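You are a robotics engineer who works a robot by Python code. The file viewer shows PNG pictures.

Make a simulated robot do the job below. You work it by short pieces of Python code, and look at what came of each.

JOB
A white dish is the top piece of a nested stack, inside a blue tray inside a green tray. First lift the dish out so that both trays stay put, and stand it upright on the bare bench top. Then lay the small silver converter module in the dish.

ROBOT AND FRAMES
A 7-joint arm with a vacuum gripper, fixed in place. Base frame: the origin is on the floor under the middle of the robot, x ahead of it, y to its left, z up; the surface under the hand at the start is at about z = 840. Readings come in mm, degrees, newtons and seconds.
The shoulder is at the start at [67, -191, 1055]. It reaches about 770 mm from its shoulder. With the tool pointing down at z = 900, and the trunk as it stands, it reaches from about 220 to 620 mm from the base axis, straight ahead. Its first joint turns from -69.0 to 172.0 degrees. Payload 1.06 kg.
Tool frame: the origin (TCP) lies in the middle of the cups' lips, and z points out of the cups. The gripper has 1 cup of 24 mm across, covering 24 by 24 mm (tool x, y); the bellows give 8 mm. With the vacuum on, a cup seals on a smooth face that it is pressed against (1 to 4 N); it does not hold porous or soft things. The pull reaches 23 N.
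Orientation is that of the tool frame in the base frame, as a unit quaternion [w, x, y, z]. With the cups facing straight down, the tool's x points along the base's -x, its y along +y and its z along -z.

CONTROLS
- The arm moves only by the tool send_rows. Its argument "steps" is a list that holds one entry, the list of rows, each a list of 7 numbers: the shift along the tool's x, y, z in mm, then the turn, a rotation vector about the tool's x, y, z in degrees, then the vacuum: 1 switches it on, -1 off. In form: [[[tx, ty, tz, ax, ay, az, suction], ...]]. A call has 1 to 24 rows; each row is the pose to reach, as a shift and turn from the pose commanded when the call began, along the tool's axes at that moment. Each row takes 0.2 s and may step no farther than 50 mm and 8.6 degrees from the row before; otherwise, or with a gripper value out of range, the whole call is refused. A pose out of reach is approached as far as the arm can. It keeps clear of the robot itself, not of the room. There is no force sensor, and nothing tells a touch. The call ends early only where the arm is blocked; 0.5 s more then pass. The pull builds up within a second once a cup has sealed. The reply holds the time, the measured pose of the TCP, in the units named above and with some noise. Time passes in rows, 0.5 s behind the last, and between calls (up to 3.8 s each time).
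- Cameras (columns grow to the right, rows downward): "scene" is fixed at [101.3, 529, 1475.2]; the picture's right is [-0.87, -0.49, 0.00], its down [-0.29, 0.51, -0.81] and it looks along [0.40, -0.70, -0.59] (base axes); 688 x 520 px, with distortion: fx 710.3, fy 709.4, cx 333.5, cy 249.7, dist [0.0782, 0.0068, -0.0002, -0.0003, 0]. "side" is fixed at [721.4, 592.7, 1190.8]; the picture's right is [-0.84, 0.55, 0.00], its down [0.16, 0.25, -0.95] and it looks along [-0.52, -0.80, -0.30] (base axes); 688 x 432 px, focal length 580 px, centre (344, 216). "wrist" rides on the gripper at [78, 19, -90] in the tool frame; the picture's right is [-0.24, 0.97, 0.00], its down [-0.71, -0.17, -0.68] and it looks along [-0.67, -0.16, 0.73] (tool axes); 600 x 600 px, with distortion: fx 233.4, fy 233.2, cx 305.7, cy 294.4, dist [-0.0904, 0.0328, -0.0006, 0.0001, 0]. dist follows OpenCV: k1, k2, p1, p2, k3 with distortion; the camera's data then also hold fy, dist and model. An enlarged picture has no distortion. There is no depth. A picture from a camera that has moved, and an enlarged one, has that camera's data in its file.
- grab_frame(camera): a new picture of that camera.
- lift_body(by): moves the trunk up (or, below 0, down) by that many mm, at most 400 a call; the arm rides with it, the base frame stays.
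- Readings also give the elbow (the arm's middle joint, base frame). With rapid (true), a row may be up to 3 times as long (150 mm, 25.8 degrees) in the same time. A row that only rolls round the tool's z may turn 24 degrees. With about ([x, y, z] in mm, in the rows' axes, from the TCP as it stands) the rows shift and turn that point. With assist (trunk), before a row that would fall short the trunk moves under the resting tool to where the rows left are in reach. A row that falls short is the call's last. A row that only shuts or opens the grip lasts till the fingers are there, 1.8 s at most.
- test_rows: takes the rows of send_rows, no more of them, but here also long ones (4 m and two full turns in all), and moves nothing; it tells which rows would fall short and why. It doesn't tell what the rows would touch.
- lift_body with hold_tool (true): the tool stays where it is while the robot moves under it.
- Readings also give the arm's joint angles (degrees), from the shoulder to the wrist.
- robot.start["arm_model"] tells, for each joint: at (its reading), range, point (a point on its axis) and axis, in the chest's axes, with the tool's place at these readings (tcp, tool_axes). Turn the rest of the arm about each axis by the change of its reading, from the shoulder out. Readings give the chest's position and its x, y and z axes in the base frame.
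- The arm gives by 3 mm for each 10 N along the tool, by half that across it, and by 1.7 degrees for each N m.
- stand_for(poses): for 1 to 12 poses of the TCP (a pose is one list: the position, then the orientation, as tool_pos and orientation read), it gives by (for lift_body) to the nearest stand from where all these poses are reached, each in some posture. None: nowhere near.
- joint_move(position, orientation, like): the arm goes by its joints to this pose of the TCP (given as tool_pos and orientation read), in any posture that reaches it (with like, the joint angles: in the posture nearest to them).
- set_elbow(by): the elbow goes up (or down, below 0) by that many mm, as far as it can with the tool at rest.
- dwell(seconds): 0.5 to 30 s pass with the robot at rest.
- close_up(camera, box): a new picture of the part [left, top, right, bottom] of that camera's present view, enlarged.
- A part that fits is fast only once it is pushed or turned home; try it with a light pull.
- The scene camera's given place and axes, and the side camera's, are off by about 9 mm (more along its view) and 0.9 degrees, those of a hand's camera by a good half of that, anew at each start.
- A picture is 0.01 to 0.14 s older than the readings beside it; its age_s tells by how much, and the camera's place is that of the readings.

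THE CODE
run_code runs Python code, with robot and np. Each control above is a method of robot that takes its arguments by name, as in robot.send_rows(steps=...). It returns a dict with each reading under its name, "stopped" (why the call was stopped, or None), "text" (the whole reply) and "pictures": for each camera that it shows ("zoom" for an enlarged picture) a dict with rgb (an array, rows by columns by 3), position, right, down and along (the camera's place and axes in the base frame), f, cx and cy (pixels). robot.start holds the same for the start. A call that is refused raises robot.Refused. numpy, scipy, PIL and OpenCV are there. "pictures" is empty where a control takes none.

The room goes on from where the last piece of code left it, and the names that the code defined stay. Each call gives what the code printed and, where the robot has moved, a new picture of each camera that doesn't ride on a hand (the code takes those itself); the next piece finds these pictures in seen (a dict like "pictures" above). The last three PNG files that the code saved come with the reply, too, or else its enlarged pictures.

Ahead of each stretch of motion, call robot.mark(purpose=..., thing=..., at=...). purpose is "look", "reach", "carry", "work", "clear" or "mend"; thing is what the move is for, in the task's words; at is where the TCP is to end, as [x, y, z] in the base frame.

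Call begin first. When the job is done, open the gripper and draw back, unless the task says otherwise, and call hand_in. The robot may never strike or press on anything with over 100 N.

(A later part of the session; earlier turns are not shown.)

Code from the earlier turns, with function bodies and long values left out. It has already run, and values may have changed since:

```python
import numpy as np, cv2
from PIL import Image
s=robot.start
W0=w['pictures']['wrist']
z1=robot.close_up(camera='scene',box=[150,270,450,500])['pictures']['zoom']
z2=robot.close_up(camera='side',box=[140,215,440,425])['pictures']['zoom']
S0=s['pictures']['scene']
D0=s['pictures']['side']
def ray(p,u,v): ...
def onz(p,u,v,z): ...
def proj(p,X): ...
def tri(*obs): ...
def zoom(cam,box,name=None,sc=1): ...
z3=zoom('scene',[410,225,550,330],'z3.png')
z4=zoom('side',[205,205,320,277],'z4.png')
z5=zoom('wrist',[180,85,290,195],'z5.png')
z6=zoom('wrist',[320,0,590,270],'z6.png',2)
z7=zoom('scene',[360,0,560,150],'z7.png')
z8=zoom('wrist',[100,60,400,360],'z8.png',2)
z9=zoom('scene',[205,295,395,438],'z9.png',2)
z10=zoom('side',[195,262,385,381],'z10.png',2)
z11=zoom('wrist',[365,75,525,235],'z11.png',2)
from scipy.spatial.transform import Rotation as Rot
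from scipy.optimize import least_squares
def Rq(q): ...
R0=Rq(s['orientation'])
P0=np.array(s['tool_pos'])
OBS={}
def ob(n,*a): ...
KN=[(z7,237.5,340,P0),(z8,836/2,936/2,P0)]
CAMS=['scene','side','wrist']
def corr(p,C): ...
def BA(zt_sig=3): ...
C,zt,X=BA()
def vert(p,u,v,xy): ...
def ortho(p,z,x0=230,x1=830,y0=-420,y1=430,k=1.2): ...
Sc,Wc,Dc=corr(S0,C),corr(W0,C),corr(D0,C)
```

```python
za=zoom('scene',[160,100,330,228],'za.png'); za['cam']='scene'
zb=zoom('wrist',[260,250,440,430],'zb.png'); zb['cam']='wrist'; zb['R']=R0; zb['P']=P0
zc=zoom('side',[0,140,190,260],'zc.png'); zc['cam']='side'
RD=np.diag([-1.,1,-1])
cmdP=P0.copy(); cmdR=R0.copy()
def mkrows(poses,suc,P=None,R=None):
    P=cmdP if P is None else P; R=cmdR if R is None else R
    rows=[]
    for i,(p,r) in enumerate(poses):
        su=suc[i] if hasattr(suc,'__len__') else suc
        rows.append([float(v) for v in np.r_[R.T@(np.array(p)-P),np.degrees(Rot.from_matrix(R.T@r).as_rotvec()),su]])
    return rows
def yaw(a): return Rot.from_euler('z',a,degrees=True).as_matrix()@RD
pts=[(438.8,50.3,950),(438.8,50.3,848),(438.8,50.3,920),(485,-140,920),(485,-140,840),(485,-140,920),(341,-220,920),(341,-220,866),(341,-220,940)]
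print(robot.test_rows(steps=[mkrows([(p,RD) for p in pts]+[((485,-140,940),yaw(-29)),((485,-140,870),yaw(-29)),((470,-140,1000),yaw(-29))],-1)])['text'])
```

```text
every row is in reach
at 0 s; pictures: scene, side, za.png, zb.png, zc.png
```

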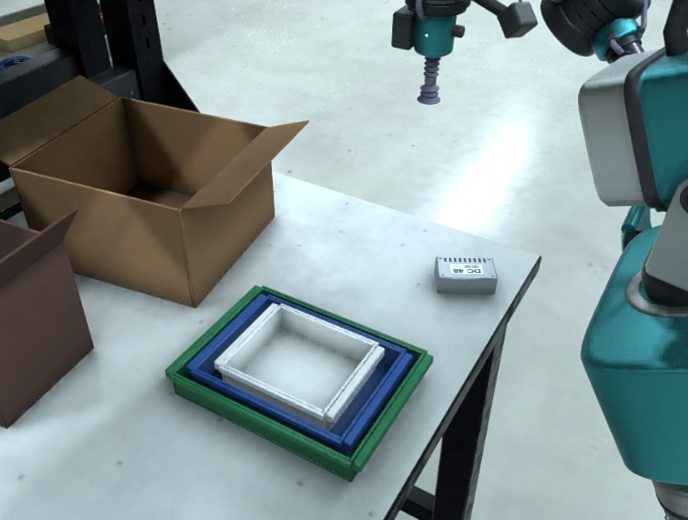

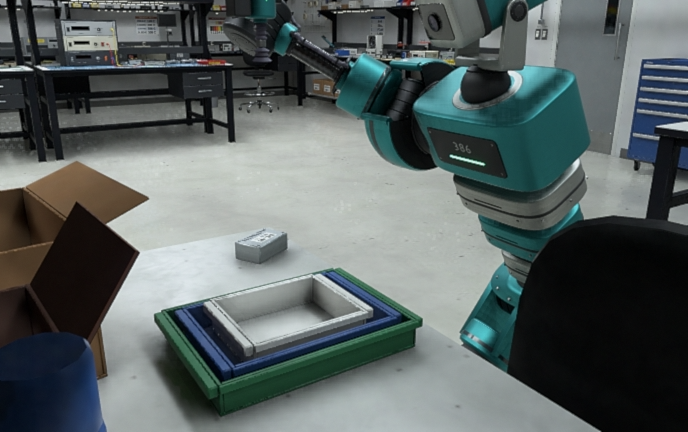

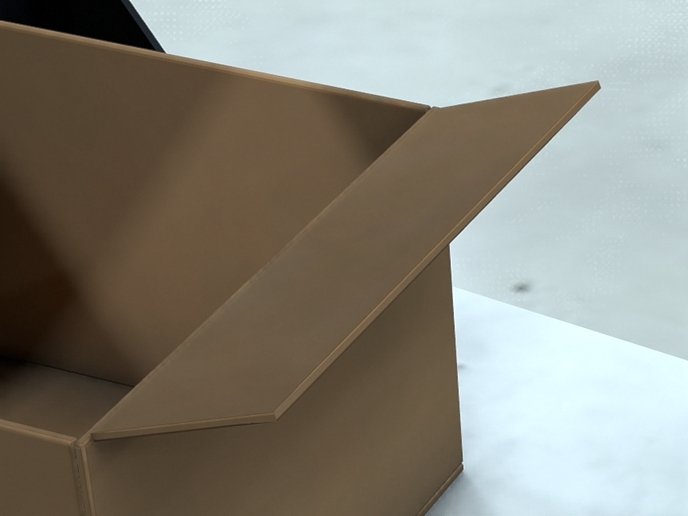

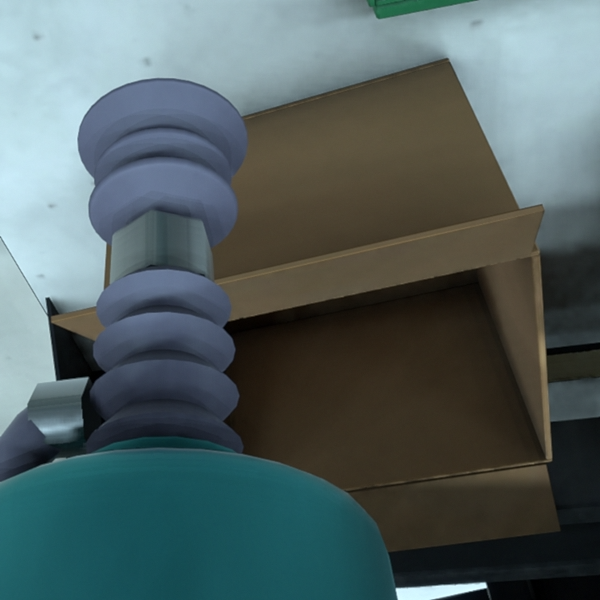

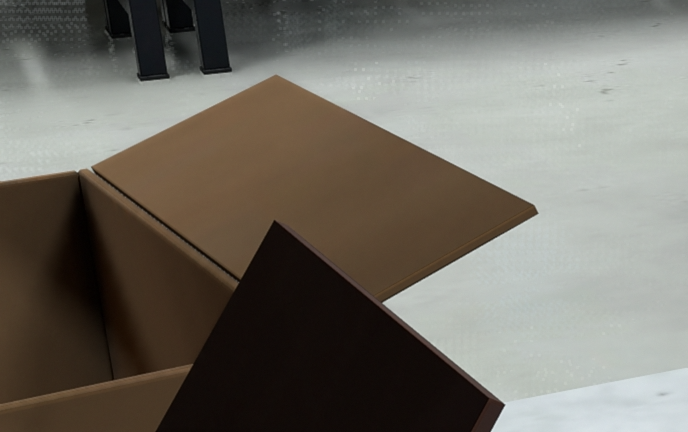

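```python
print(tri((corr(za,C),599,83),(corr(zb,C),51,317),(corr(zc,C),276,75)))
print(tri((corr(za,C),275,416),(corr(zb,C),543,206),(corr(zc,C),536,208)))
zd=zoom('side',[180,0,460,176],'zd.png')
ze=zoom('scene',[360,0,688,248],'ze.png')
```

```text
(array([ 600.6, -231.2, 1024.6]), [0.7, 1.3, 0.8])
(array([ 569.1,   -3.7, 1024.6]), [0.3, 0.2, 0.3])
at 0 s; pictures: zd.png, ze.png
```

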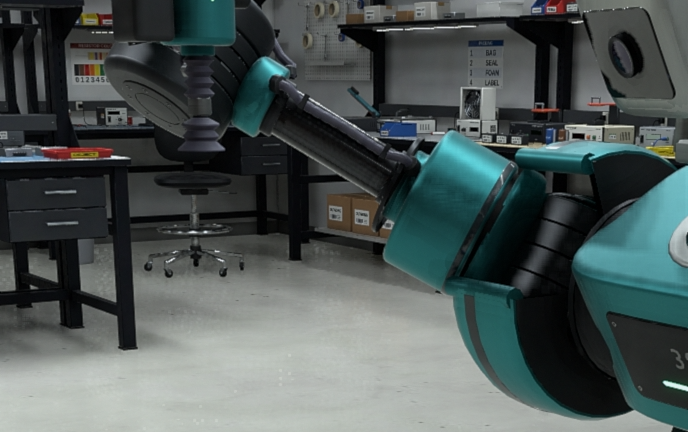

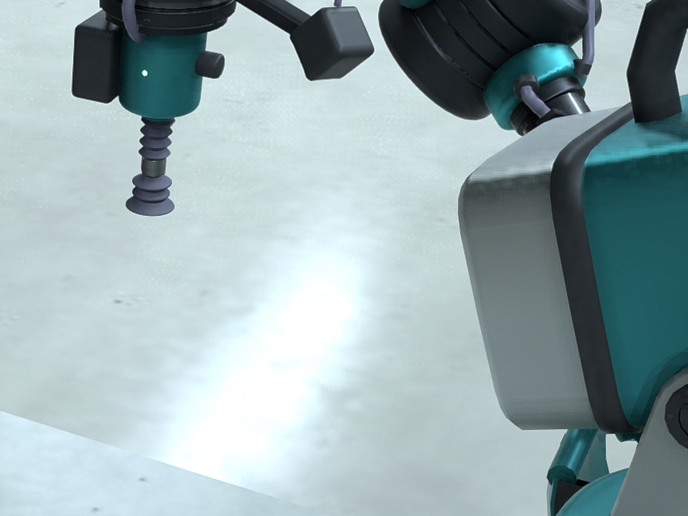

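```python
zd['cam']='side'; KN.append((zd,201,149,P0))
def bez(ctrl,n,ease=True):
    ctrl=np.array(ctrl,float); t=np.linspace(0,1,400)[:,None]; pts=[c[None]*np.ones_like(t) for c in ctrl]
    while len(pts)>1: pts=[(1-t)*a+t*b for a,b in zip(pts[:-1],pts[1:])]
    c=pts[0]; L=np.r_[0,np.cumsum(np.linalg.norm(np.diff(c,axis=0),axis=1))]
    u=np.arange(1,n+1)/n
    if ease: u=.75*(.5-.5*np.cos(np.pi*u))+.25*u
    return [np.array([np.interp(k*L[-1],L,c[:,j]) for j in range(3)]) for k in u],u
def send(poses,suc,**kw):
    global cmdP,cmdR,last
    last=robot.send_rows(steps=[mkrows(poses,suc)],**kw)
    cmdP=np.array(poses[-1][0],float); cmdR=poses[-1][1]
    print(last['text']); return last
def wz(box,name=None,sc=1):
    z=zoom('wrist',box,name,sc); z['cam']='wrist'; z['R']=Rq(last['orientation']); z['P']=np.array(last['tool_pos']); return z
def fz(cam,box,name=None,sc=1):
    z=zoom(cam,box,name,sc); z['cam']=cam; return z
T=np.array([438.8,50.3,905])
path,u=bez([cmdP,[425,20,1080],[438.8,50.3,1000],T],10)
print(np.round(np.linalg.norm(np.diff([cmdP]+path,axis=0),axis=1),1))
robot.mark(purpose='reach',thing='white dish',at=[438.8,50.3,849])
r=send([(p,RD) for p in path],-1)
P1=np.array(r['tool_pos'])
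y1=wz([90,40,520,470],'y1.png',2)
y2=fz('scene',[205,260,395,403],'y2.png',2)
y3=fz('side',[195,230,385,349],'y3.png',2)
```

```text
[14.3 25.8 35.6 42.7 46.4 46.4 42.6 35.6 25.8 14.3]
clock: 2.5
tool_pos: [438.5, 52.8, 907.0]
orientation: [0.0, 0.0, 1.0, 0.001]
joint angles: [131.2, 10.4, -99.2, 79.9, -77.8, 85.0, -111.9]
elbow: [361.7, -217.9, 1105.3]
joints allow a turn about the tool's z of: [300.0, -60.0]
trunk travel left (down, up): [-350.0, 142.0]
chest position: [49.8, -0.5, 1061.5]
chest axes: [[0.8668, 0.0, -0.4987], [0.0, 1.0, 0.0], [0.4987, 0.0, 0.8668]]
at 2 s; pictures: scene, side, y1.png, y2.png, y3.png
```

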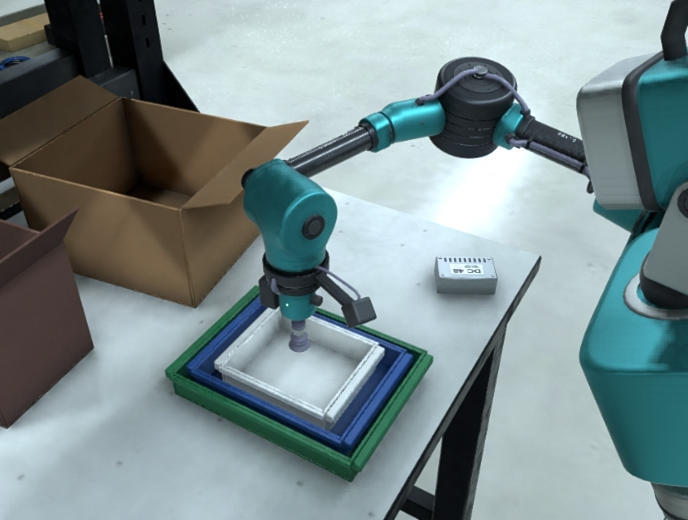

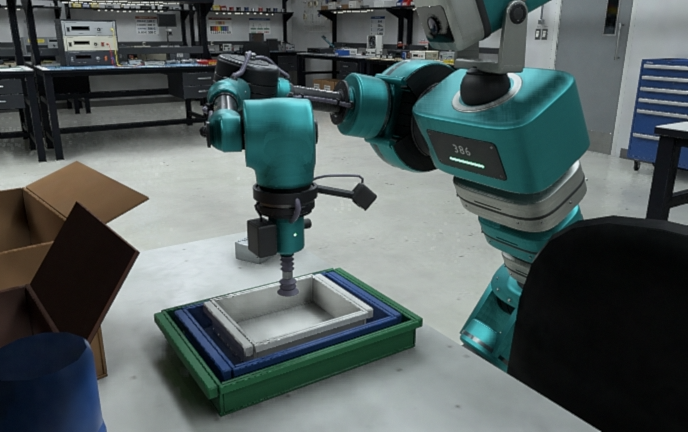

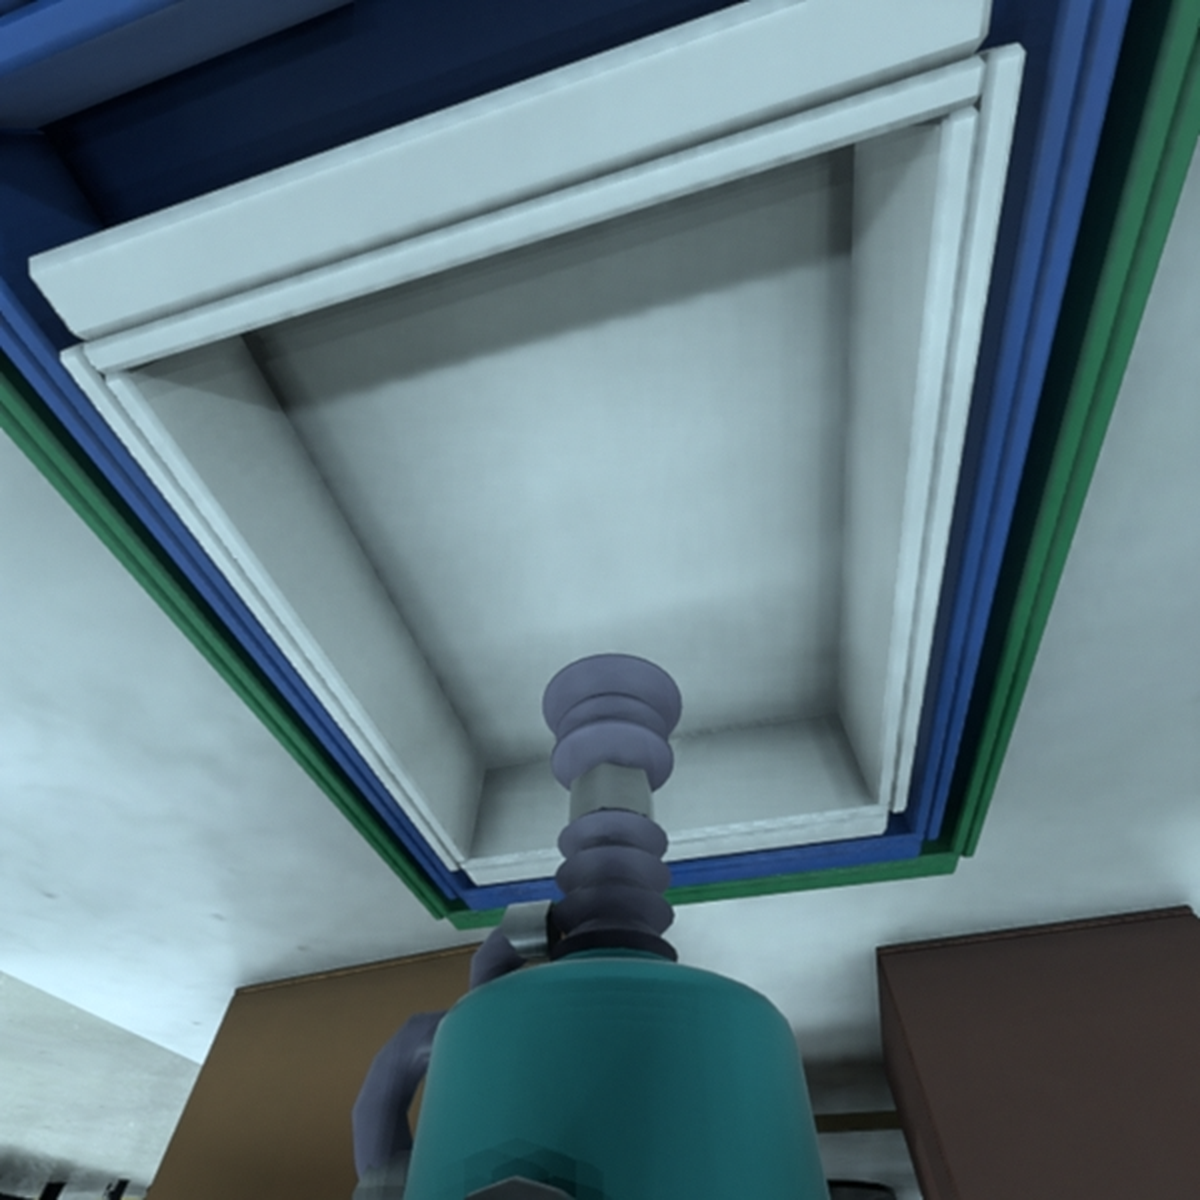

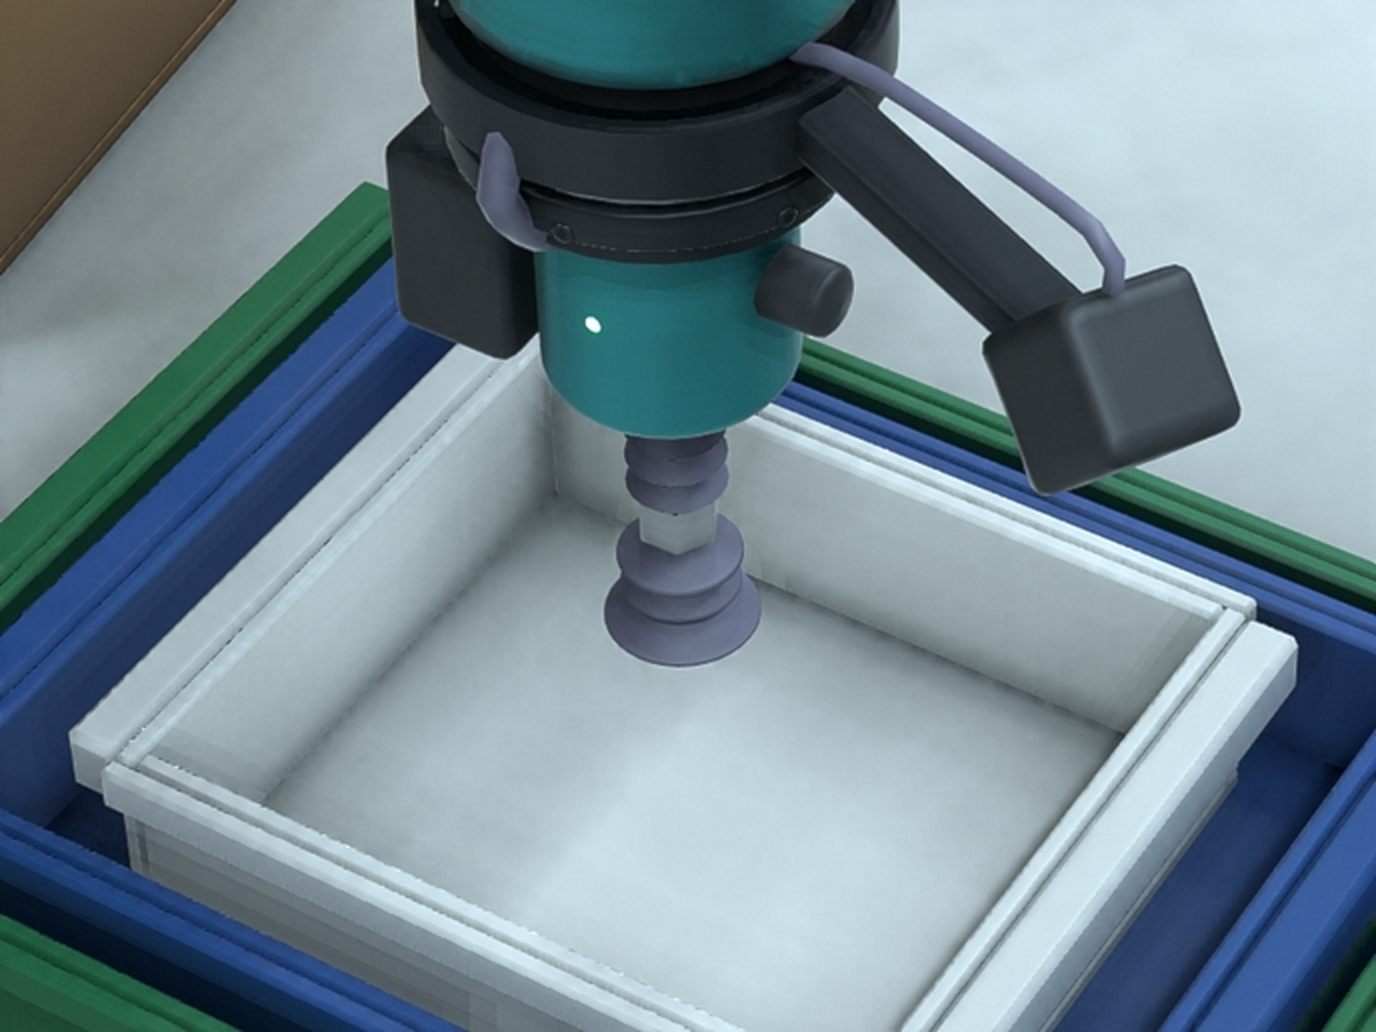

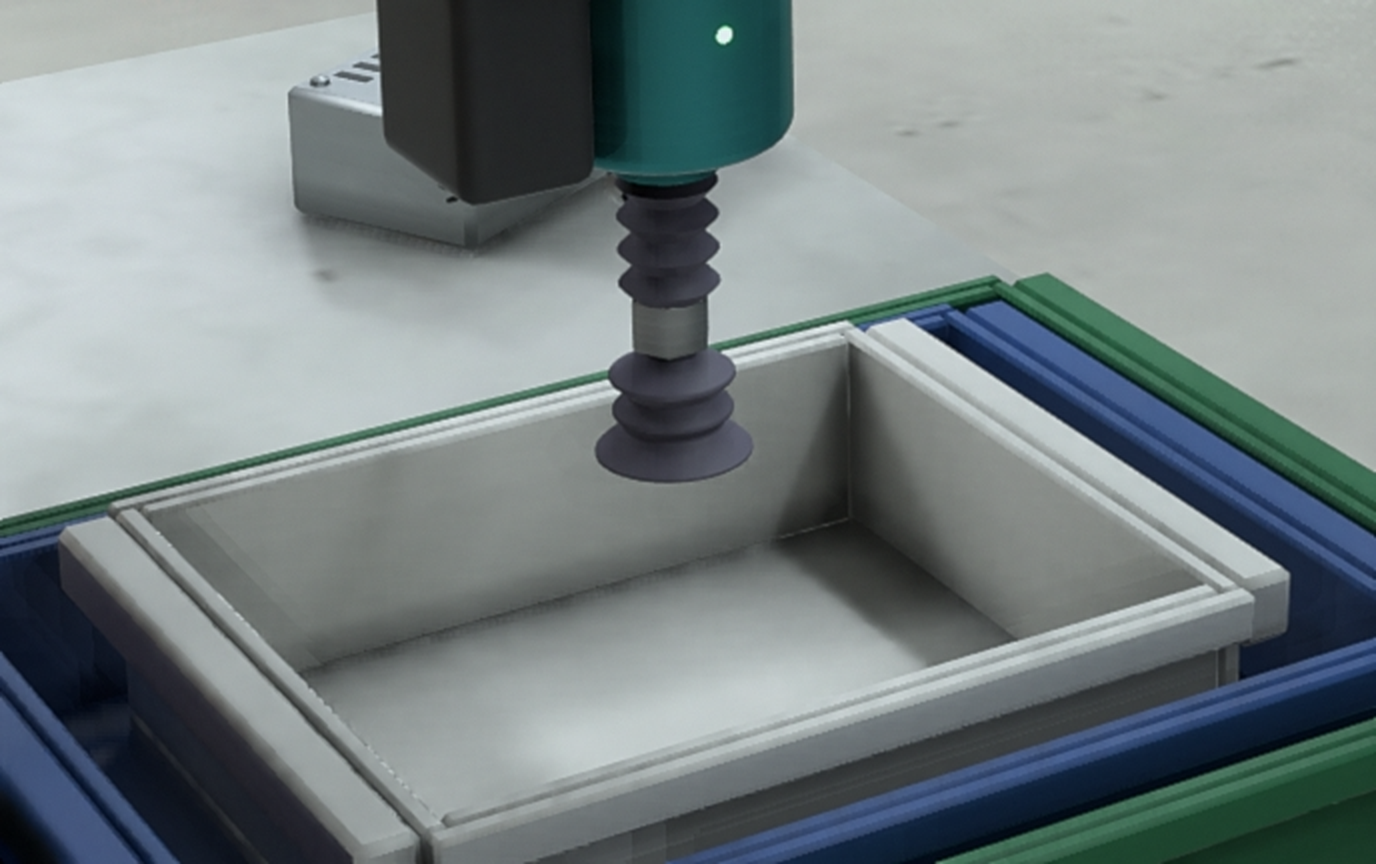

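```python
camoff=R0.T@(W0['position']-P0); print(camoff)
Wt=np.stack([R0.T@W0[k] for k in('right','down','along')],1)
def pose_from(z):
    M=np.stack([z[k] for k in('right','down','along')],1); R=Rot.from_matrix(M@np.linalg.inv(Wt)).as_matrix()
    return z['position']-R@camoff,R
for i in range(4):
    g=robot.grab_frame(camera='wrist')['pictures']['wrist']; p,R=pose_from(g); print(p.round(1),np.degrees(Rot.from_matrix(R@RD.T).as_rotvec()).round(2))
P1,R1=pose_from(y1); print(P1)
ob('NM',(y1,130,371,2));ob('NP',(y1,944,119,2));ob('FP',(y1,878,804,2));ob('FM',(y1,466,860,2))
ob('gFP',(y1,954,872,2));ob('gFM',(y1,458,929,2))
KN+= [(y2,683/2-.25,610/2-.25,P1),(y3,674/2-.25,451/2-.25,P1)]
C,zt,X=BA(5)
print('floor',vert(z9,556/2,243/2,X['FM']),vert(z10,851/2,287/2,X['NM']),vert(y1,485/2,768/2,X['FM']),vert(y1,838/2,714/2,X['FP']))
print(np.mean([X[n] for n in('NM','NP','FP','FM')],0))
```

```text
[ 78.2         19.67816082 -89.06082184]
[439.7  49.8 905.7] [ 0.09  0.04 -0.04]
[439.7  49.8 905.7] [ 0.09  0.04 -0.04]
[439.7  49.8 905.7] [ 0.09  0.04 -0.04]
[439.7  49.8 905.7] [ 0.09  0.04 -0.04]
[439.71806546  49.80547818 905.74887795]
cost 18.237000648827085 zt 840.4657149382192 0.9968504355944662
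scene [7.82 7.59 6.49 0.58 0.32 0.83]
side [-1.43 -1.29 -0.91  0.33  0.03 -0.29]
wrist [-4.76 -2.29  9.21  0.67 -0.17  0.46]
sA [ 303.6 -224.9  871.3] [1.1 1.  0.9] [0.5, 1.0, 0.2]
sB [ 363.4 -192.4  871.1] [1.  0.8 0.9] [0.3, 0.1, 0.3]
sC [ 381.5 -225.8  871.1] [1.1 0.9 0.9] [0.4, 0.4, 0.2]
sD [ 321.8 -258.5  871.2] [1.3 1.  0.9] [0.2, 0.3, 0.3]
L1 [ 316.  -222.1  870.7] [1.1 0.9 0.9] [0.9, 0.2, 1.3]
L2 [ 354.9 -201.5  870.4] [1.1 0.9 0.9] [1.4, 0.3, 2.5]
L3 [ 364.7 -219.3  870.9] [1.1 0.9 0.9] [1.4, 1.5, 0.6]
L4 [ 325.9 -240.7  870.8] [1.2 1.  1. ] [0.3, 0.4]
t_corner [ 270.4 -343.7  840.4] [1.7 1.7 1.1] [0.6, 0.5, 0.9]
t_spot1 [ 397.  -191.6  840.5] [1.1 1.  1. ] [0.1, 0.2, 0.4]
NM [374.2  -7.4 887.7] [0.6 0.7 0.7] [1.4, 0.4, 0.3, 1.7]
NP [375.1 104.8 887.4] [0.6 0.6 0.7] [1.9, 1.3, 1.4, 0.5]
FP [506.  104.8 887.7] [0.7 0.7 0.7] [0.8, 1.5, 2.6, 0.6]
FM [505.2  -8.9 887.9] [0.7 0.7 0.7] [0.2, 0.6, 0.9, 0.9]
gNM [310.5 -41.1 873.5] [1.  1.3 0.9] [1.5, 2.7, 1.2]
gNP [311.3 138.3 873.6] [0.9 1.1 0.9] [0.8, 1.7, 0.4]
gFP [568.9 137.3 873.6] [1.2 1.2 0.9] [0.5, 2.0, 1.2, 1.9]
gFM [567.9 -42.4 873.6] [1.3 1.4 0.9] [1.9, 0.5, 0.8, 1.6]
t_gNP [320.8 137.6 840.4] [1.2 1.4 1.1] [0.4, 0.4]
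t_gFP [559.4 137.5 840.5] [1.2 1.5 1.1] [0.7, 1.0]
t_spot3 [611.8  24.5 840.4] [1.8 1.7 1.1] [0.7, 0.8]
KN [-0.89583959 -0.19547283]
KN [-0.10172741 -1.07617041]
KN [0.01452917 0.34464147]
KN [-0.15810299  0.32990529]
KN [-0.78083446 -1.20453507]
floor [505.4  -8.7 852.1] [374.2  -7.4 852.6] [505.3  -8.8 853.3] [506.3 103.5 854. ]
[440.10706311  48.33276902 887.6872451 ]
at 2 s; pictures: none, as the robot has not moved
```

```python
robot.mark(purpose='reach',thing='white dish',at=[440,48.5,848])
zs=[896,881,866,856,851,848.5,848]
fr=[.25,.6,.9,1,1,1,1]
G=np.array([439.4,48.8])
r=send([(np.r_[cmdP[:2]+(G-cmdP[:2])*f,z],RD) for z,f in zip(zs,fr)],[-1,-1,-1,-1,1,1,1])
y4=wz([150,130,460,440],'y4.png'); print(pose_from(y4)[0])
y5=fz('scene',[205,280,395,423],'y5.png')
y6=fz('side',[195,240,385,359],'y6.png')
```

```text
clock: 4.1
tool_pos: [441.3, 49.3, 850.0]
orientation: [0.0, 0.001, 1.0, 0.001]
joint angles: [125.7, 10.3, -102.0, 79.9, -82.4, 80.2, -111.7]
elbow: [369.7, -217.9, 1076.0]
joints allow a turn about the tool's z of: [290.0, -60.0]
trunk travel left (down, up): [-350.0, 142.0]
chest position: [49.3, -0.6, 1061.5]
chest axes: [[0.867, 0.0, -0.4983], [0.0, 1.0, 0.0001], [0.4983, -0.0001, 0.867]]
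[441.650137   47.9809962 850.4044503]
at 4 s; pictures: scene, side, y4.png, y5.png, y6.png
```

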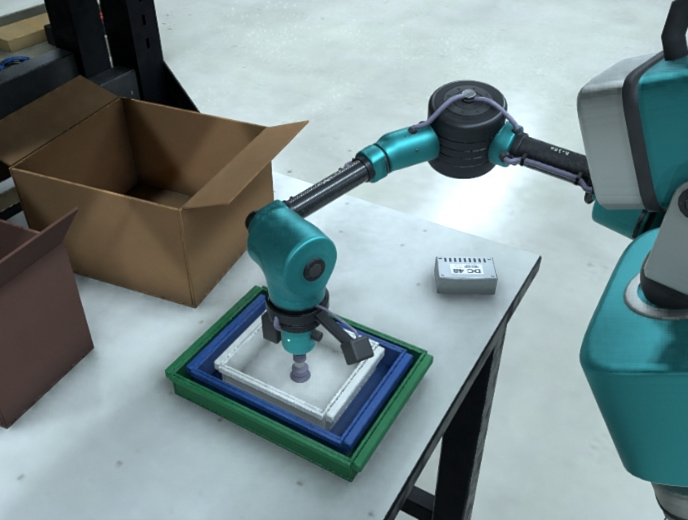

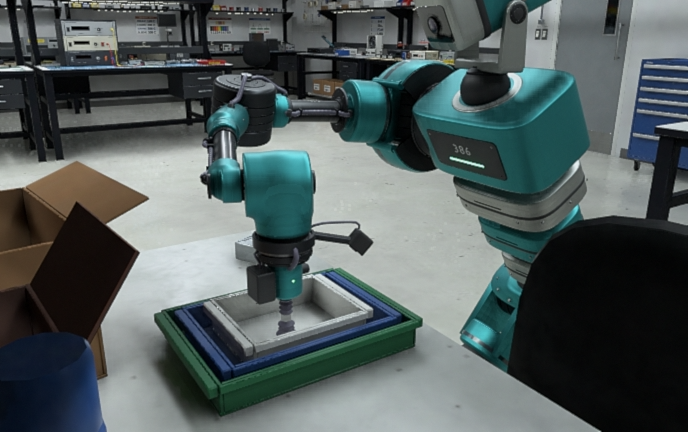

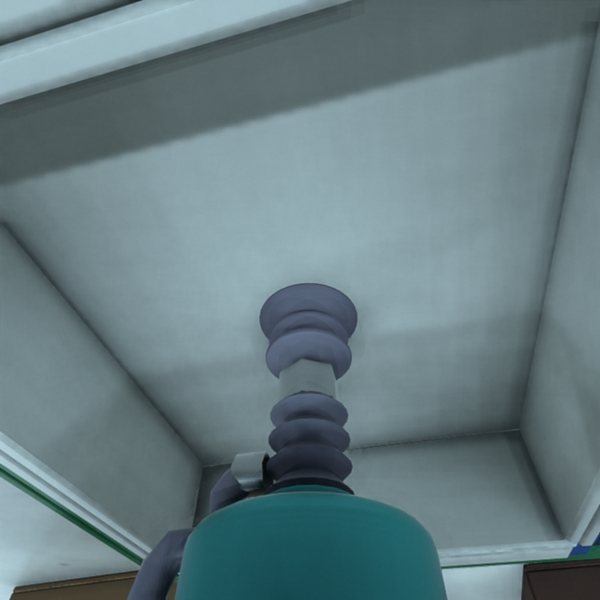

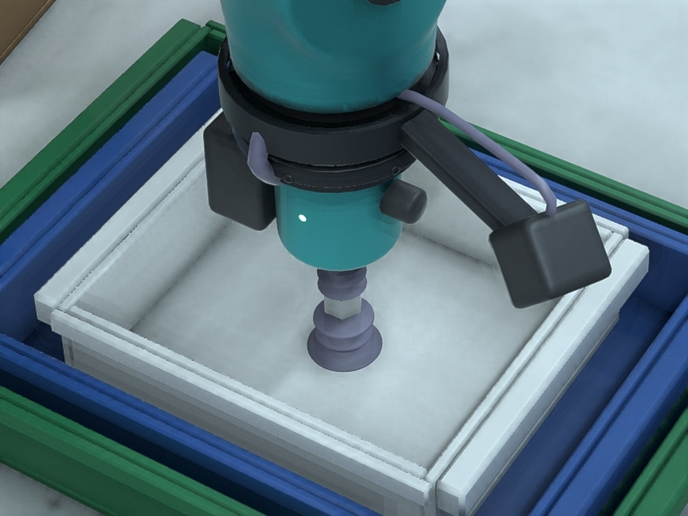

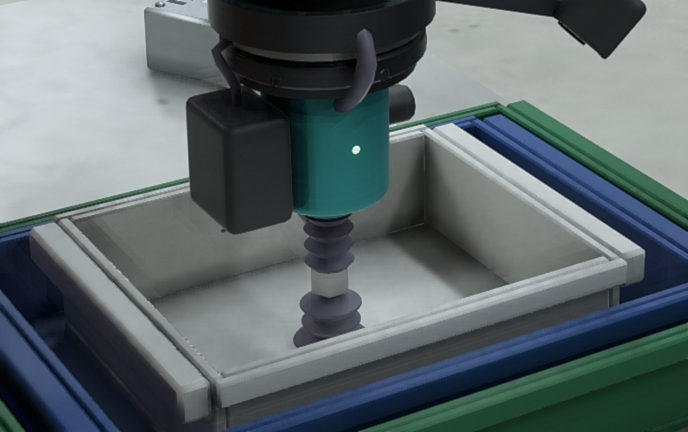

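```python
def nrm(p,u,v): return np.array([(u-p['cx'])/p['f'],(v-p['cy'])/p['f']])
print(nrm(y1,612/2-.25,654/2-.25),nrm(y4,308,283),nrm(z8,836/2-.25,858/2-.25))
P2,R2=pose_from(y4)
print(proj(corr(y5,C),P2),proj(corr(y5,C),P2+[0,0,2]))
g=robot.grab_frame(camera='wrist')['pictures']['wrist']; print(pose_from(g)[0])
y7=wz([245,245,365,365],'y7.png'); print(nrm(y7,0,0),y7['f'])
y4['R']=R2
print('floor',vert(y4,203,467,X['FM']),vert(y4,521,429,X['FP']))
```

```text
[ 0.01588081 -0.090537  ] [ 0.01551481 -0.08251058] [ 0.01607754 -0.09133409]
[343.88494791 348.34808738] [343.71289511 344.14567007]
[441.650137   47.9809962 850.4044503]
[-0.26377542 -0.21406223] 1150.6
floor [505.6  -8.2 853.3] [505.9 105.  852.9]
at 4 s; pictures: y7.png
```

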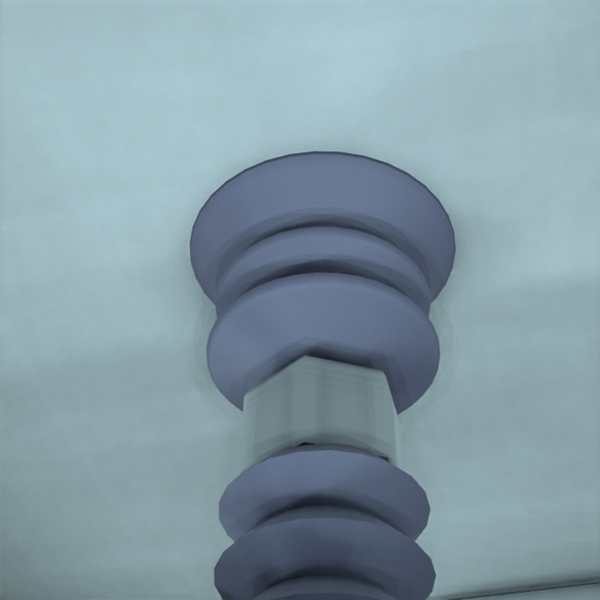

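```python
robot.mark(purpose='reach',thing='white dish',at=[440,48.5,846])
r=send([(np.r_[G,846],RD)]*2,1)
y7=wz([245,245,365,365]); 
robot.mark(purpose='carry',thing='white dish',at=[440,48.5,905])
zs=[848,852,858,866,876,887,897,903,905]
r=send([(np.r_[G,z],RD) for z in zs],1)
y8=wz([90,40,520,470],'y8.png'); print(pose_from(y8)[0])
y9=fz('scene',[150,260,450,490],'y9.png')
y10=fz('side',[140,215,440,425],'y10.png')
```

```text
clock: 4.6
tool_pos: [440.7, 48.8, 850.0]
orientation: [0.0, 0.001, 1.0, 0.001]
joint angles: [125.6, 10.3, -102.0, 79.8, -82.5, 80.1, -111.6]
elbow: [370.5, -220.0, 1076.8]
joints allow a turn about the tool's z of: [290.0, -60.0]
trunk travel left (down, up): [-350.0, 142.0]
chest position: [48.9, -0.6, 1060.6]
chest axes: [[0.8671, 0.0002, -0.4981], [0.0, 1.0, 0.0004], [0.4981, -0.0003, 0.8671]]
clock: 6.7
tool_pos: [442.1, 50.5, 904.3]
orientation: [0.0, 0.001, 1.0, 0.001]
joint angles: [130.1, 10.7, -99.3, 79.8, -78.5, 84.7, -112.2]
elbow: [364.6, -219.6, 1109.9]
joints allow a turn about the tool's z of: [300.0, -60.0]
trunk travel left (down, up): [-350.0, 142.0]
chest position: [49.5, 0.3, 1065.2]
chest axes: [[0.8698, 0.0, -0.4935], [0.0, 1.0, 0.0001], [0.4935, -0.0001, 0.8698]]
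[440.7781272   49.04173752 905.00593954]
at 7 s; pictures: scene, side, y8.png, y9.png, y10.png
```

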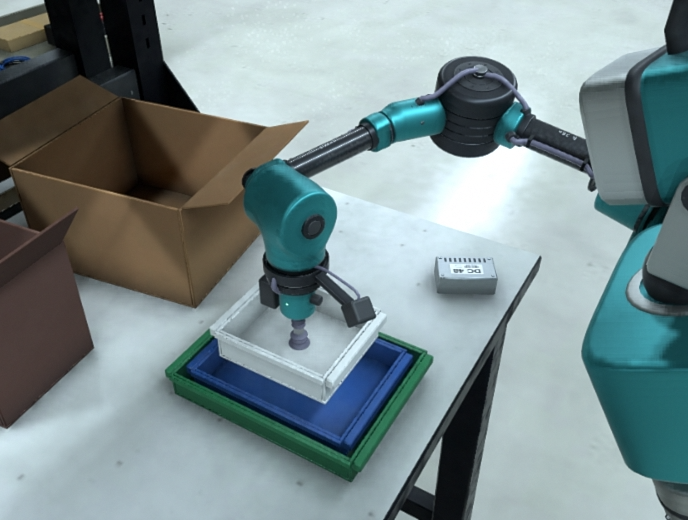

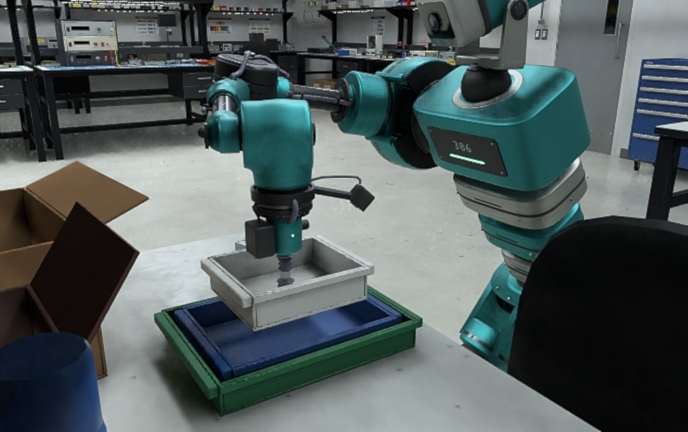

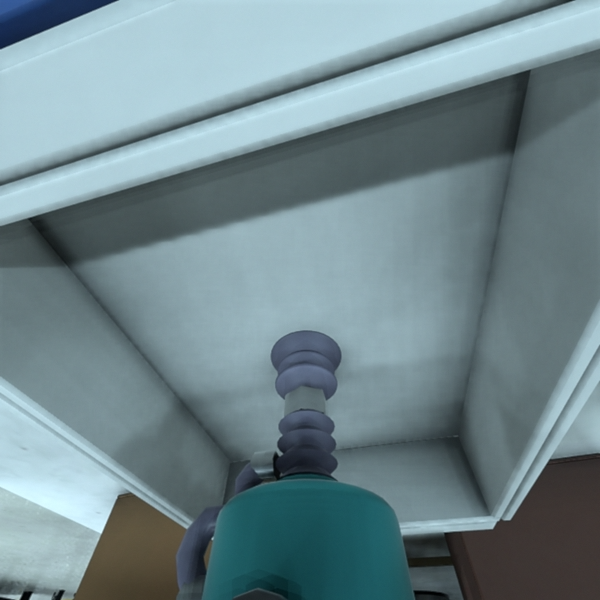

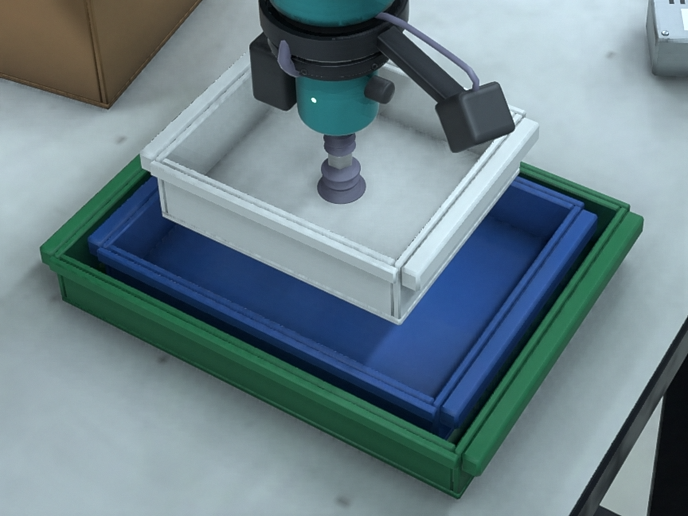

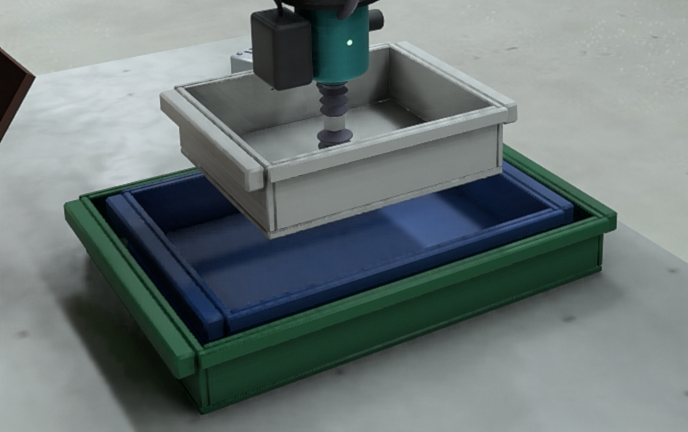

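```python
print(tri((corr(y9,C),399,324),(corr(y10,C),502,172)),tri((corr(y9,C),163,216),(corr(y10,C),271,238)))
print('top',tri((corr(y9,C),397,260),(corr(y10,C),497,105)),tri((corr(y9,C),164,159),(corr(y10,C),270,163)))
print(nrm(y8,306,330))
print('blue rim',tri((corr(y9,C),597,215),(corr(y10,C),432,118)),tri((corr(y9,C),89,238),(corr(y10,C),207,317)))
```

```text
(array([370.7, 108.5, 903. ]), [0.3, 0.3]) (array([508.6, 108.2, 903.4]), [0.0, 0.0])
top (array([372.9, 105.9, 942.3]), [0.3, 0.3]) (array([505.8, 105.1, 941.4]), [0.1, 0.1])
[ 0.01669941 -0.07989522]
blue rim (array([330.9, -26.5, 877.2]), [0.2, 0.2]) (array([548.4, 121.9, 879.9]), [0.5, 0.5])
at 7 s; pictures: none, as the robot has not moved
```

```python
a1=fz('scene',[220,110,400,245],'a1.png'); a2=fz('side',[180,50,380,176],'a2.png')
am=s['arm_model']
def fk(q,cp,ca):
    Tm=np.eye(4); pts=[];axs=[]
    for i in range(7):
        p=np.array(am['point'][i]);a=np.array(am['axis'][i]);a=a/np.linalg.norm(a)
        pts.append(Tm[:3,:3]@p+Tm[:3,3]);axs.append(Tm[:3,:3]@a)
        R=Rot.from_rotvec(a*np.radians(q[i]-am['at'][i])).as_matrix(); M=np.eye(4);M[:3,:3]=R;M[:3,3]=p-R@p;Tm=Tm@M
    A=np.array(ca).T; cp=np.array(cp)
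    tcp=A@(Tm[:3,:3]@am['tcp']+Tm[:3,3])+cp
    return tcp,A@Tm[:3,:3]@np.array(am['tool_axes']).T,[A@p+cp for p in pts],[A@a for a in axs]
q=np.array(last['joint angles']); cp,ca=last['chest position'],last['chest axes']
t,R,pts,axs=fk(q,cp,ca); print(t.round(1)); 
for p,a in zip(pts,axs): print(p.round(),a.round(2))
def ik(q0,path):
    q=q0.copy()
    for T in path:
        for it in range(8):
            t,R,pts,axs=fk(q,cp,ca)
            J=np.array([np.r_[np.cross(a,t-p),a*200] for p,a in zip(pts,axs)]).T
            e=np.r_[T-t,Rot.from_matrix(RD@R.T).as_rotvec()*200]
            q=q+np.degrees(np.linalg.pinv(J)@e)
    return q
for T in([470,-130,842],[484,-142,842]):
    qq=ik(q,list(np.linspace(t,[T[0],T[1],905],10))+list(np.linspace([T[0],T[1],905],T,4)))
    _,_,pts,axs=fk(qq,cp,ca); print(T,qq.round(),'elbow',pts[3].round(),'j5 axis',axs[4].round(2),'j6',pts[5].round(),axs[5].round(2),'fore end',(pts[5]-59.4*axs[5]).round())
```

```text
[440.8  49.7 903.1]
[  67. -124. 1055.] [ 0. -1. -0.]
[  67. -191. 1055.] [ 0.18  0.   -0.98]
[ 154. -208. 1072.] [ 0.97 -0.19  0.18]
[ 364. -219. 1106.] [-0.15  0.16  0.98]
[ 424. -147. 1103.] [ 0.38  0.92 -0.09]
[ 441.   50. 1086.] [-0.93  0.38 -0.  ]
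[ 441.   50. 1031.] [ 0.  0. -1.]
[470, -130, 842] [ 125.   39. -104.   90.  -86.   80. -130.] elbow [ 318. -360. 1073.] j5 axis [ 0.63  0.75 -0.18] j6 [ 470. -130. 1025.] [-0.77  0.64 -0.  ] fore end [ 515. -168. 1025.]
[484, -142, 842] [ 125.   40. -104.   87.  -85.   80. -134.] elbow [ 317. -362. 1072.] j5 axis [ 0.68  0.71 -0.18] j6 [ 484. -142. 1025.] [-0.72  0.69 -0.  ] fore end [ 527. -183. 1025.]
at 7 s; pictures: a1.png, a2.png
```

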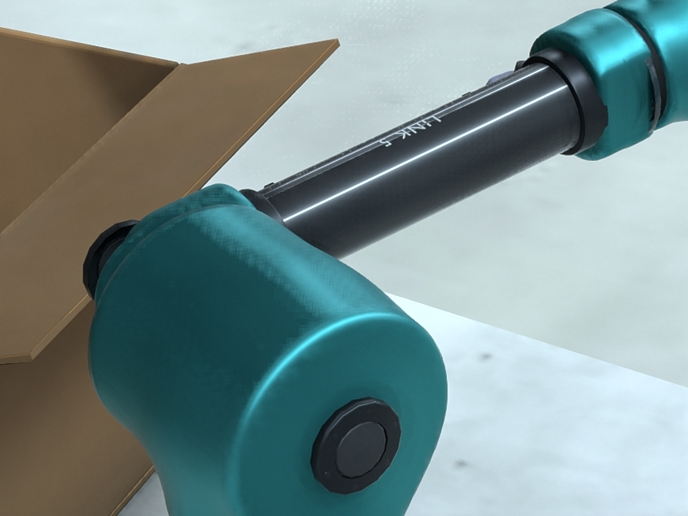

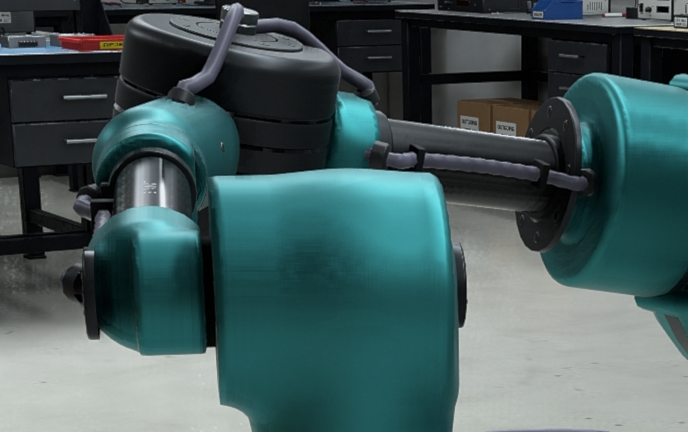

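```python
PL=np.array([475.5,-135.])
n=10; u=np.arange(1,n+1)/n; f=.85*(.5-.5*np.cos(np.pi*u))+.15*u
f=list(f)+[1]*7
zs=[907,909,910,910,910,909,907,903,895,884,871,859,851,846,843.5,842,841]
poses=[(np.r_[G+(PL-G)*a,z],RD) for a,z in zip(f,zs)]
print(np.round([p for p,_ in poses]))
robot.mark(purpose='carry',thing='white dish',at=[476,-135,842])
r=send(poses,1)
b0=wz([0,0,600,600],'b0.png',2); print(pose_from(b0)[0])
b1=fz('scene',[270,190,530,385],'b1.png',2)
b2=fz('side',[100,190,320,328],'b2.png',2)
```

```text
[[ 441.   42.  907.]
 [ 443.   28.  909.]
 [ 447.    8.  910.]
 [ 452.  -16.  910.]
 [ 457.  -43.  910.]
 [ 463.  -70.  909.]
 [ 468.  -95.  907.]
 [ 471. -115.  903.]
 [ 474. -128.  895.]
 [ 476. -135.  884.]
 [ 476. -135.  871.]
 [ 476. -135.  859.]
 [ 476. -135.  851.]
 [ 476. -135.  846.]
 [ 476. -135.  844.]
 [ 476. -135.  842.]
 [ 476. -135.  841.]]
clock: 10.3
tool_pos: [476.7, -134.7, 843.5]
orientation: [0.0, 0.001, 1.0, 0.001]
joint angles: [122.8, 39.3, -102.0, 88.2, -86.9, 80.3, -131.5]
elbow: [316.7, -361.3, 1072.3]
joints allow a turn about the tool's z of: [300.0, -40.0]
trunk travel left (down, up): [-350.0, 142.0]
chest position: [48.6, -0.4, 1070.5]
chest axes: [[0.8728, 0.0, -0.4881], [0.0, 1.0, 0.0], [0.4881, 0.0, 0.8728]]
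[ 476.86283703 -134.75480259  842.50140494]
at 10 s; pictures: scene, side, b0.png, b1.png, b2.png
```

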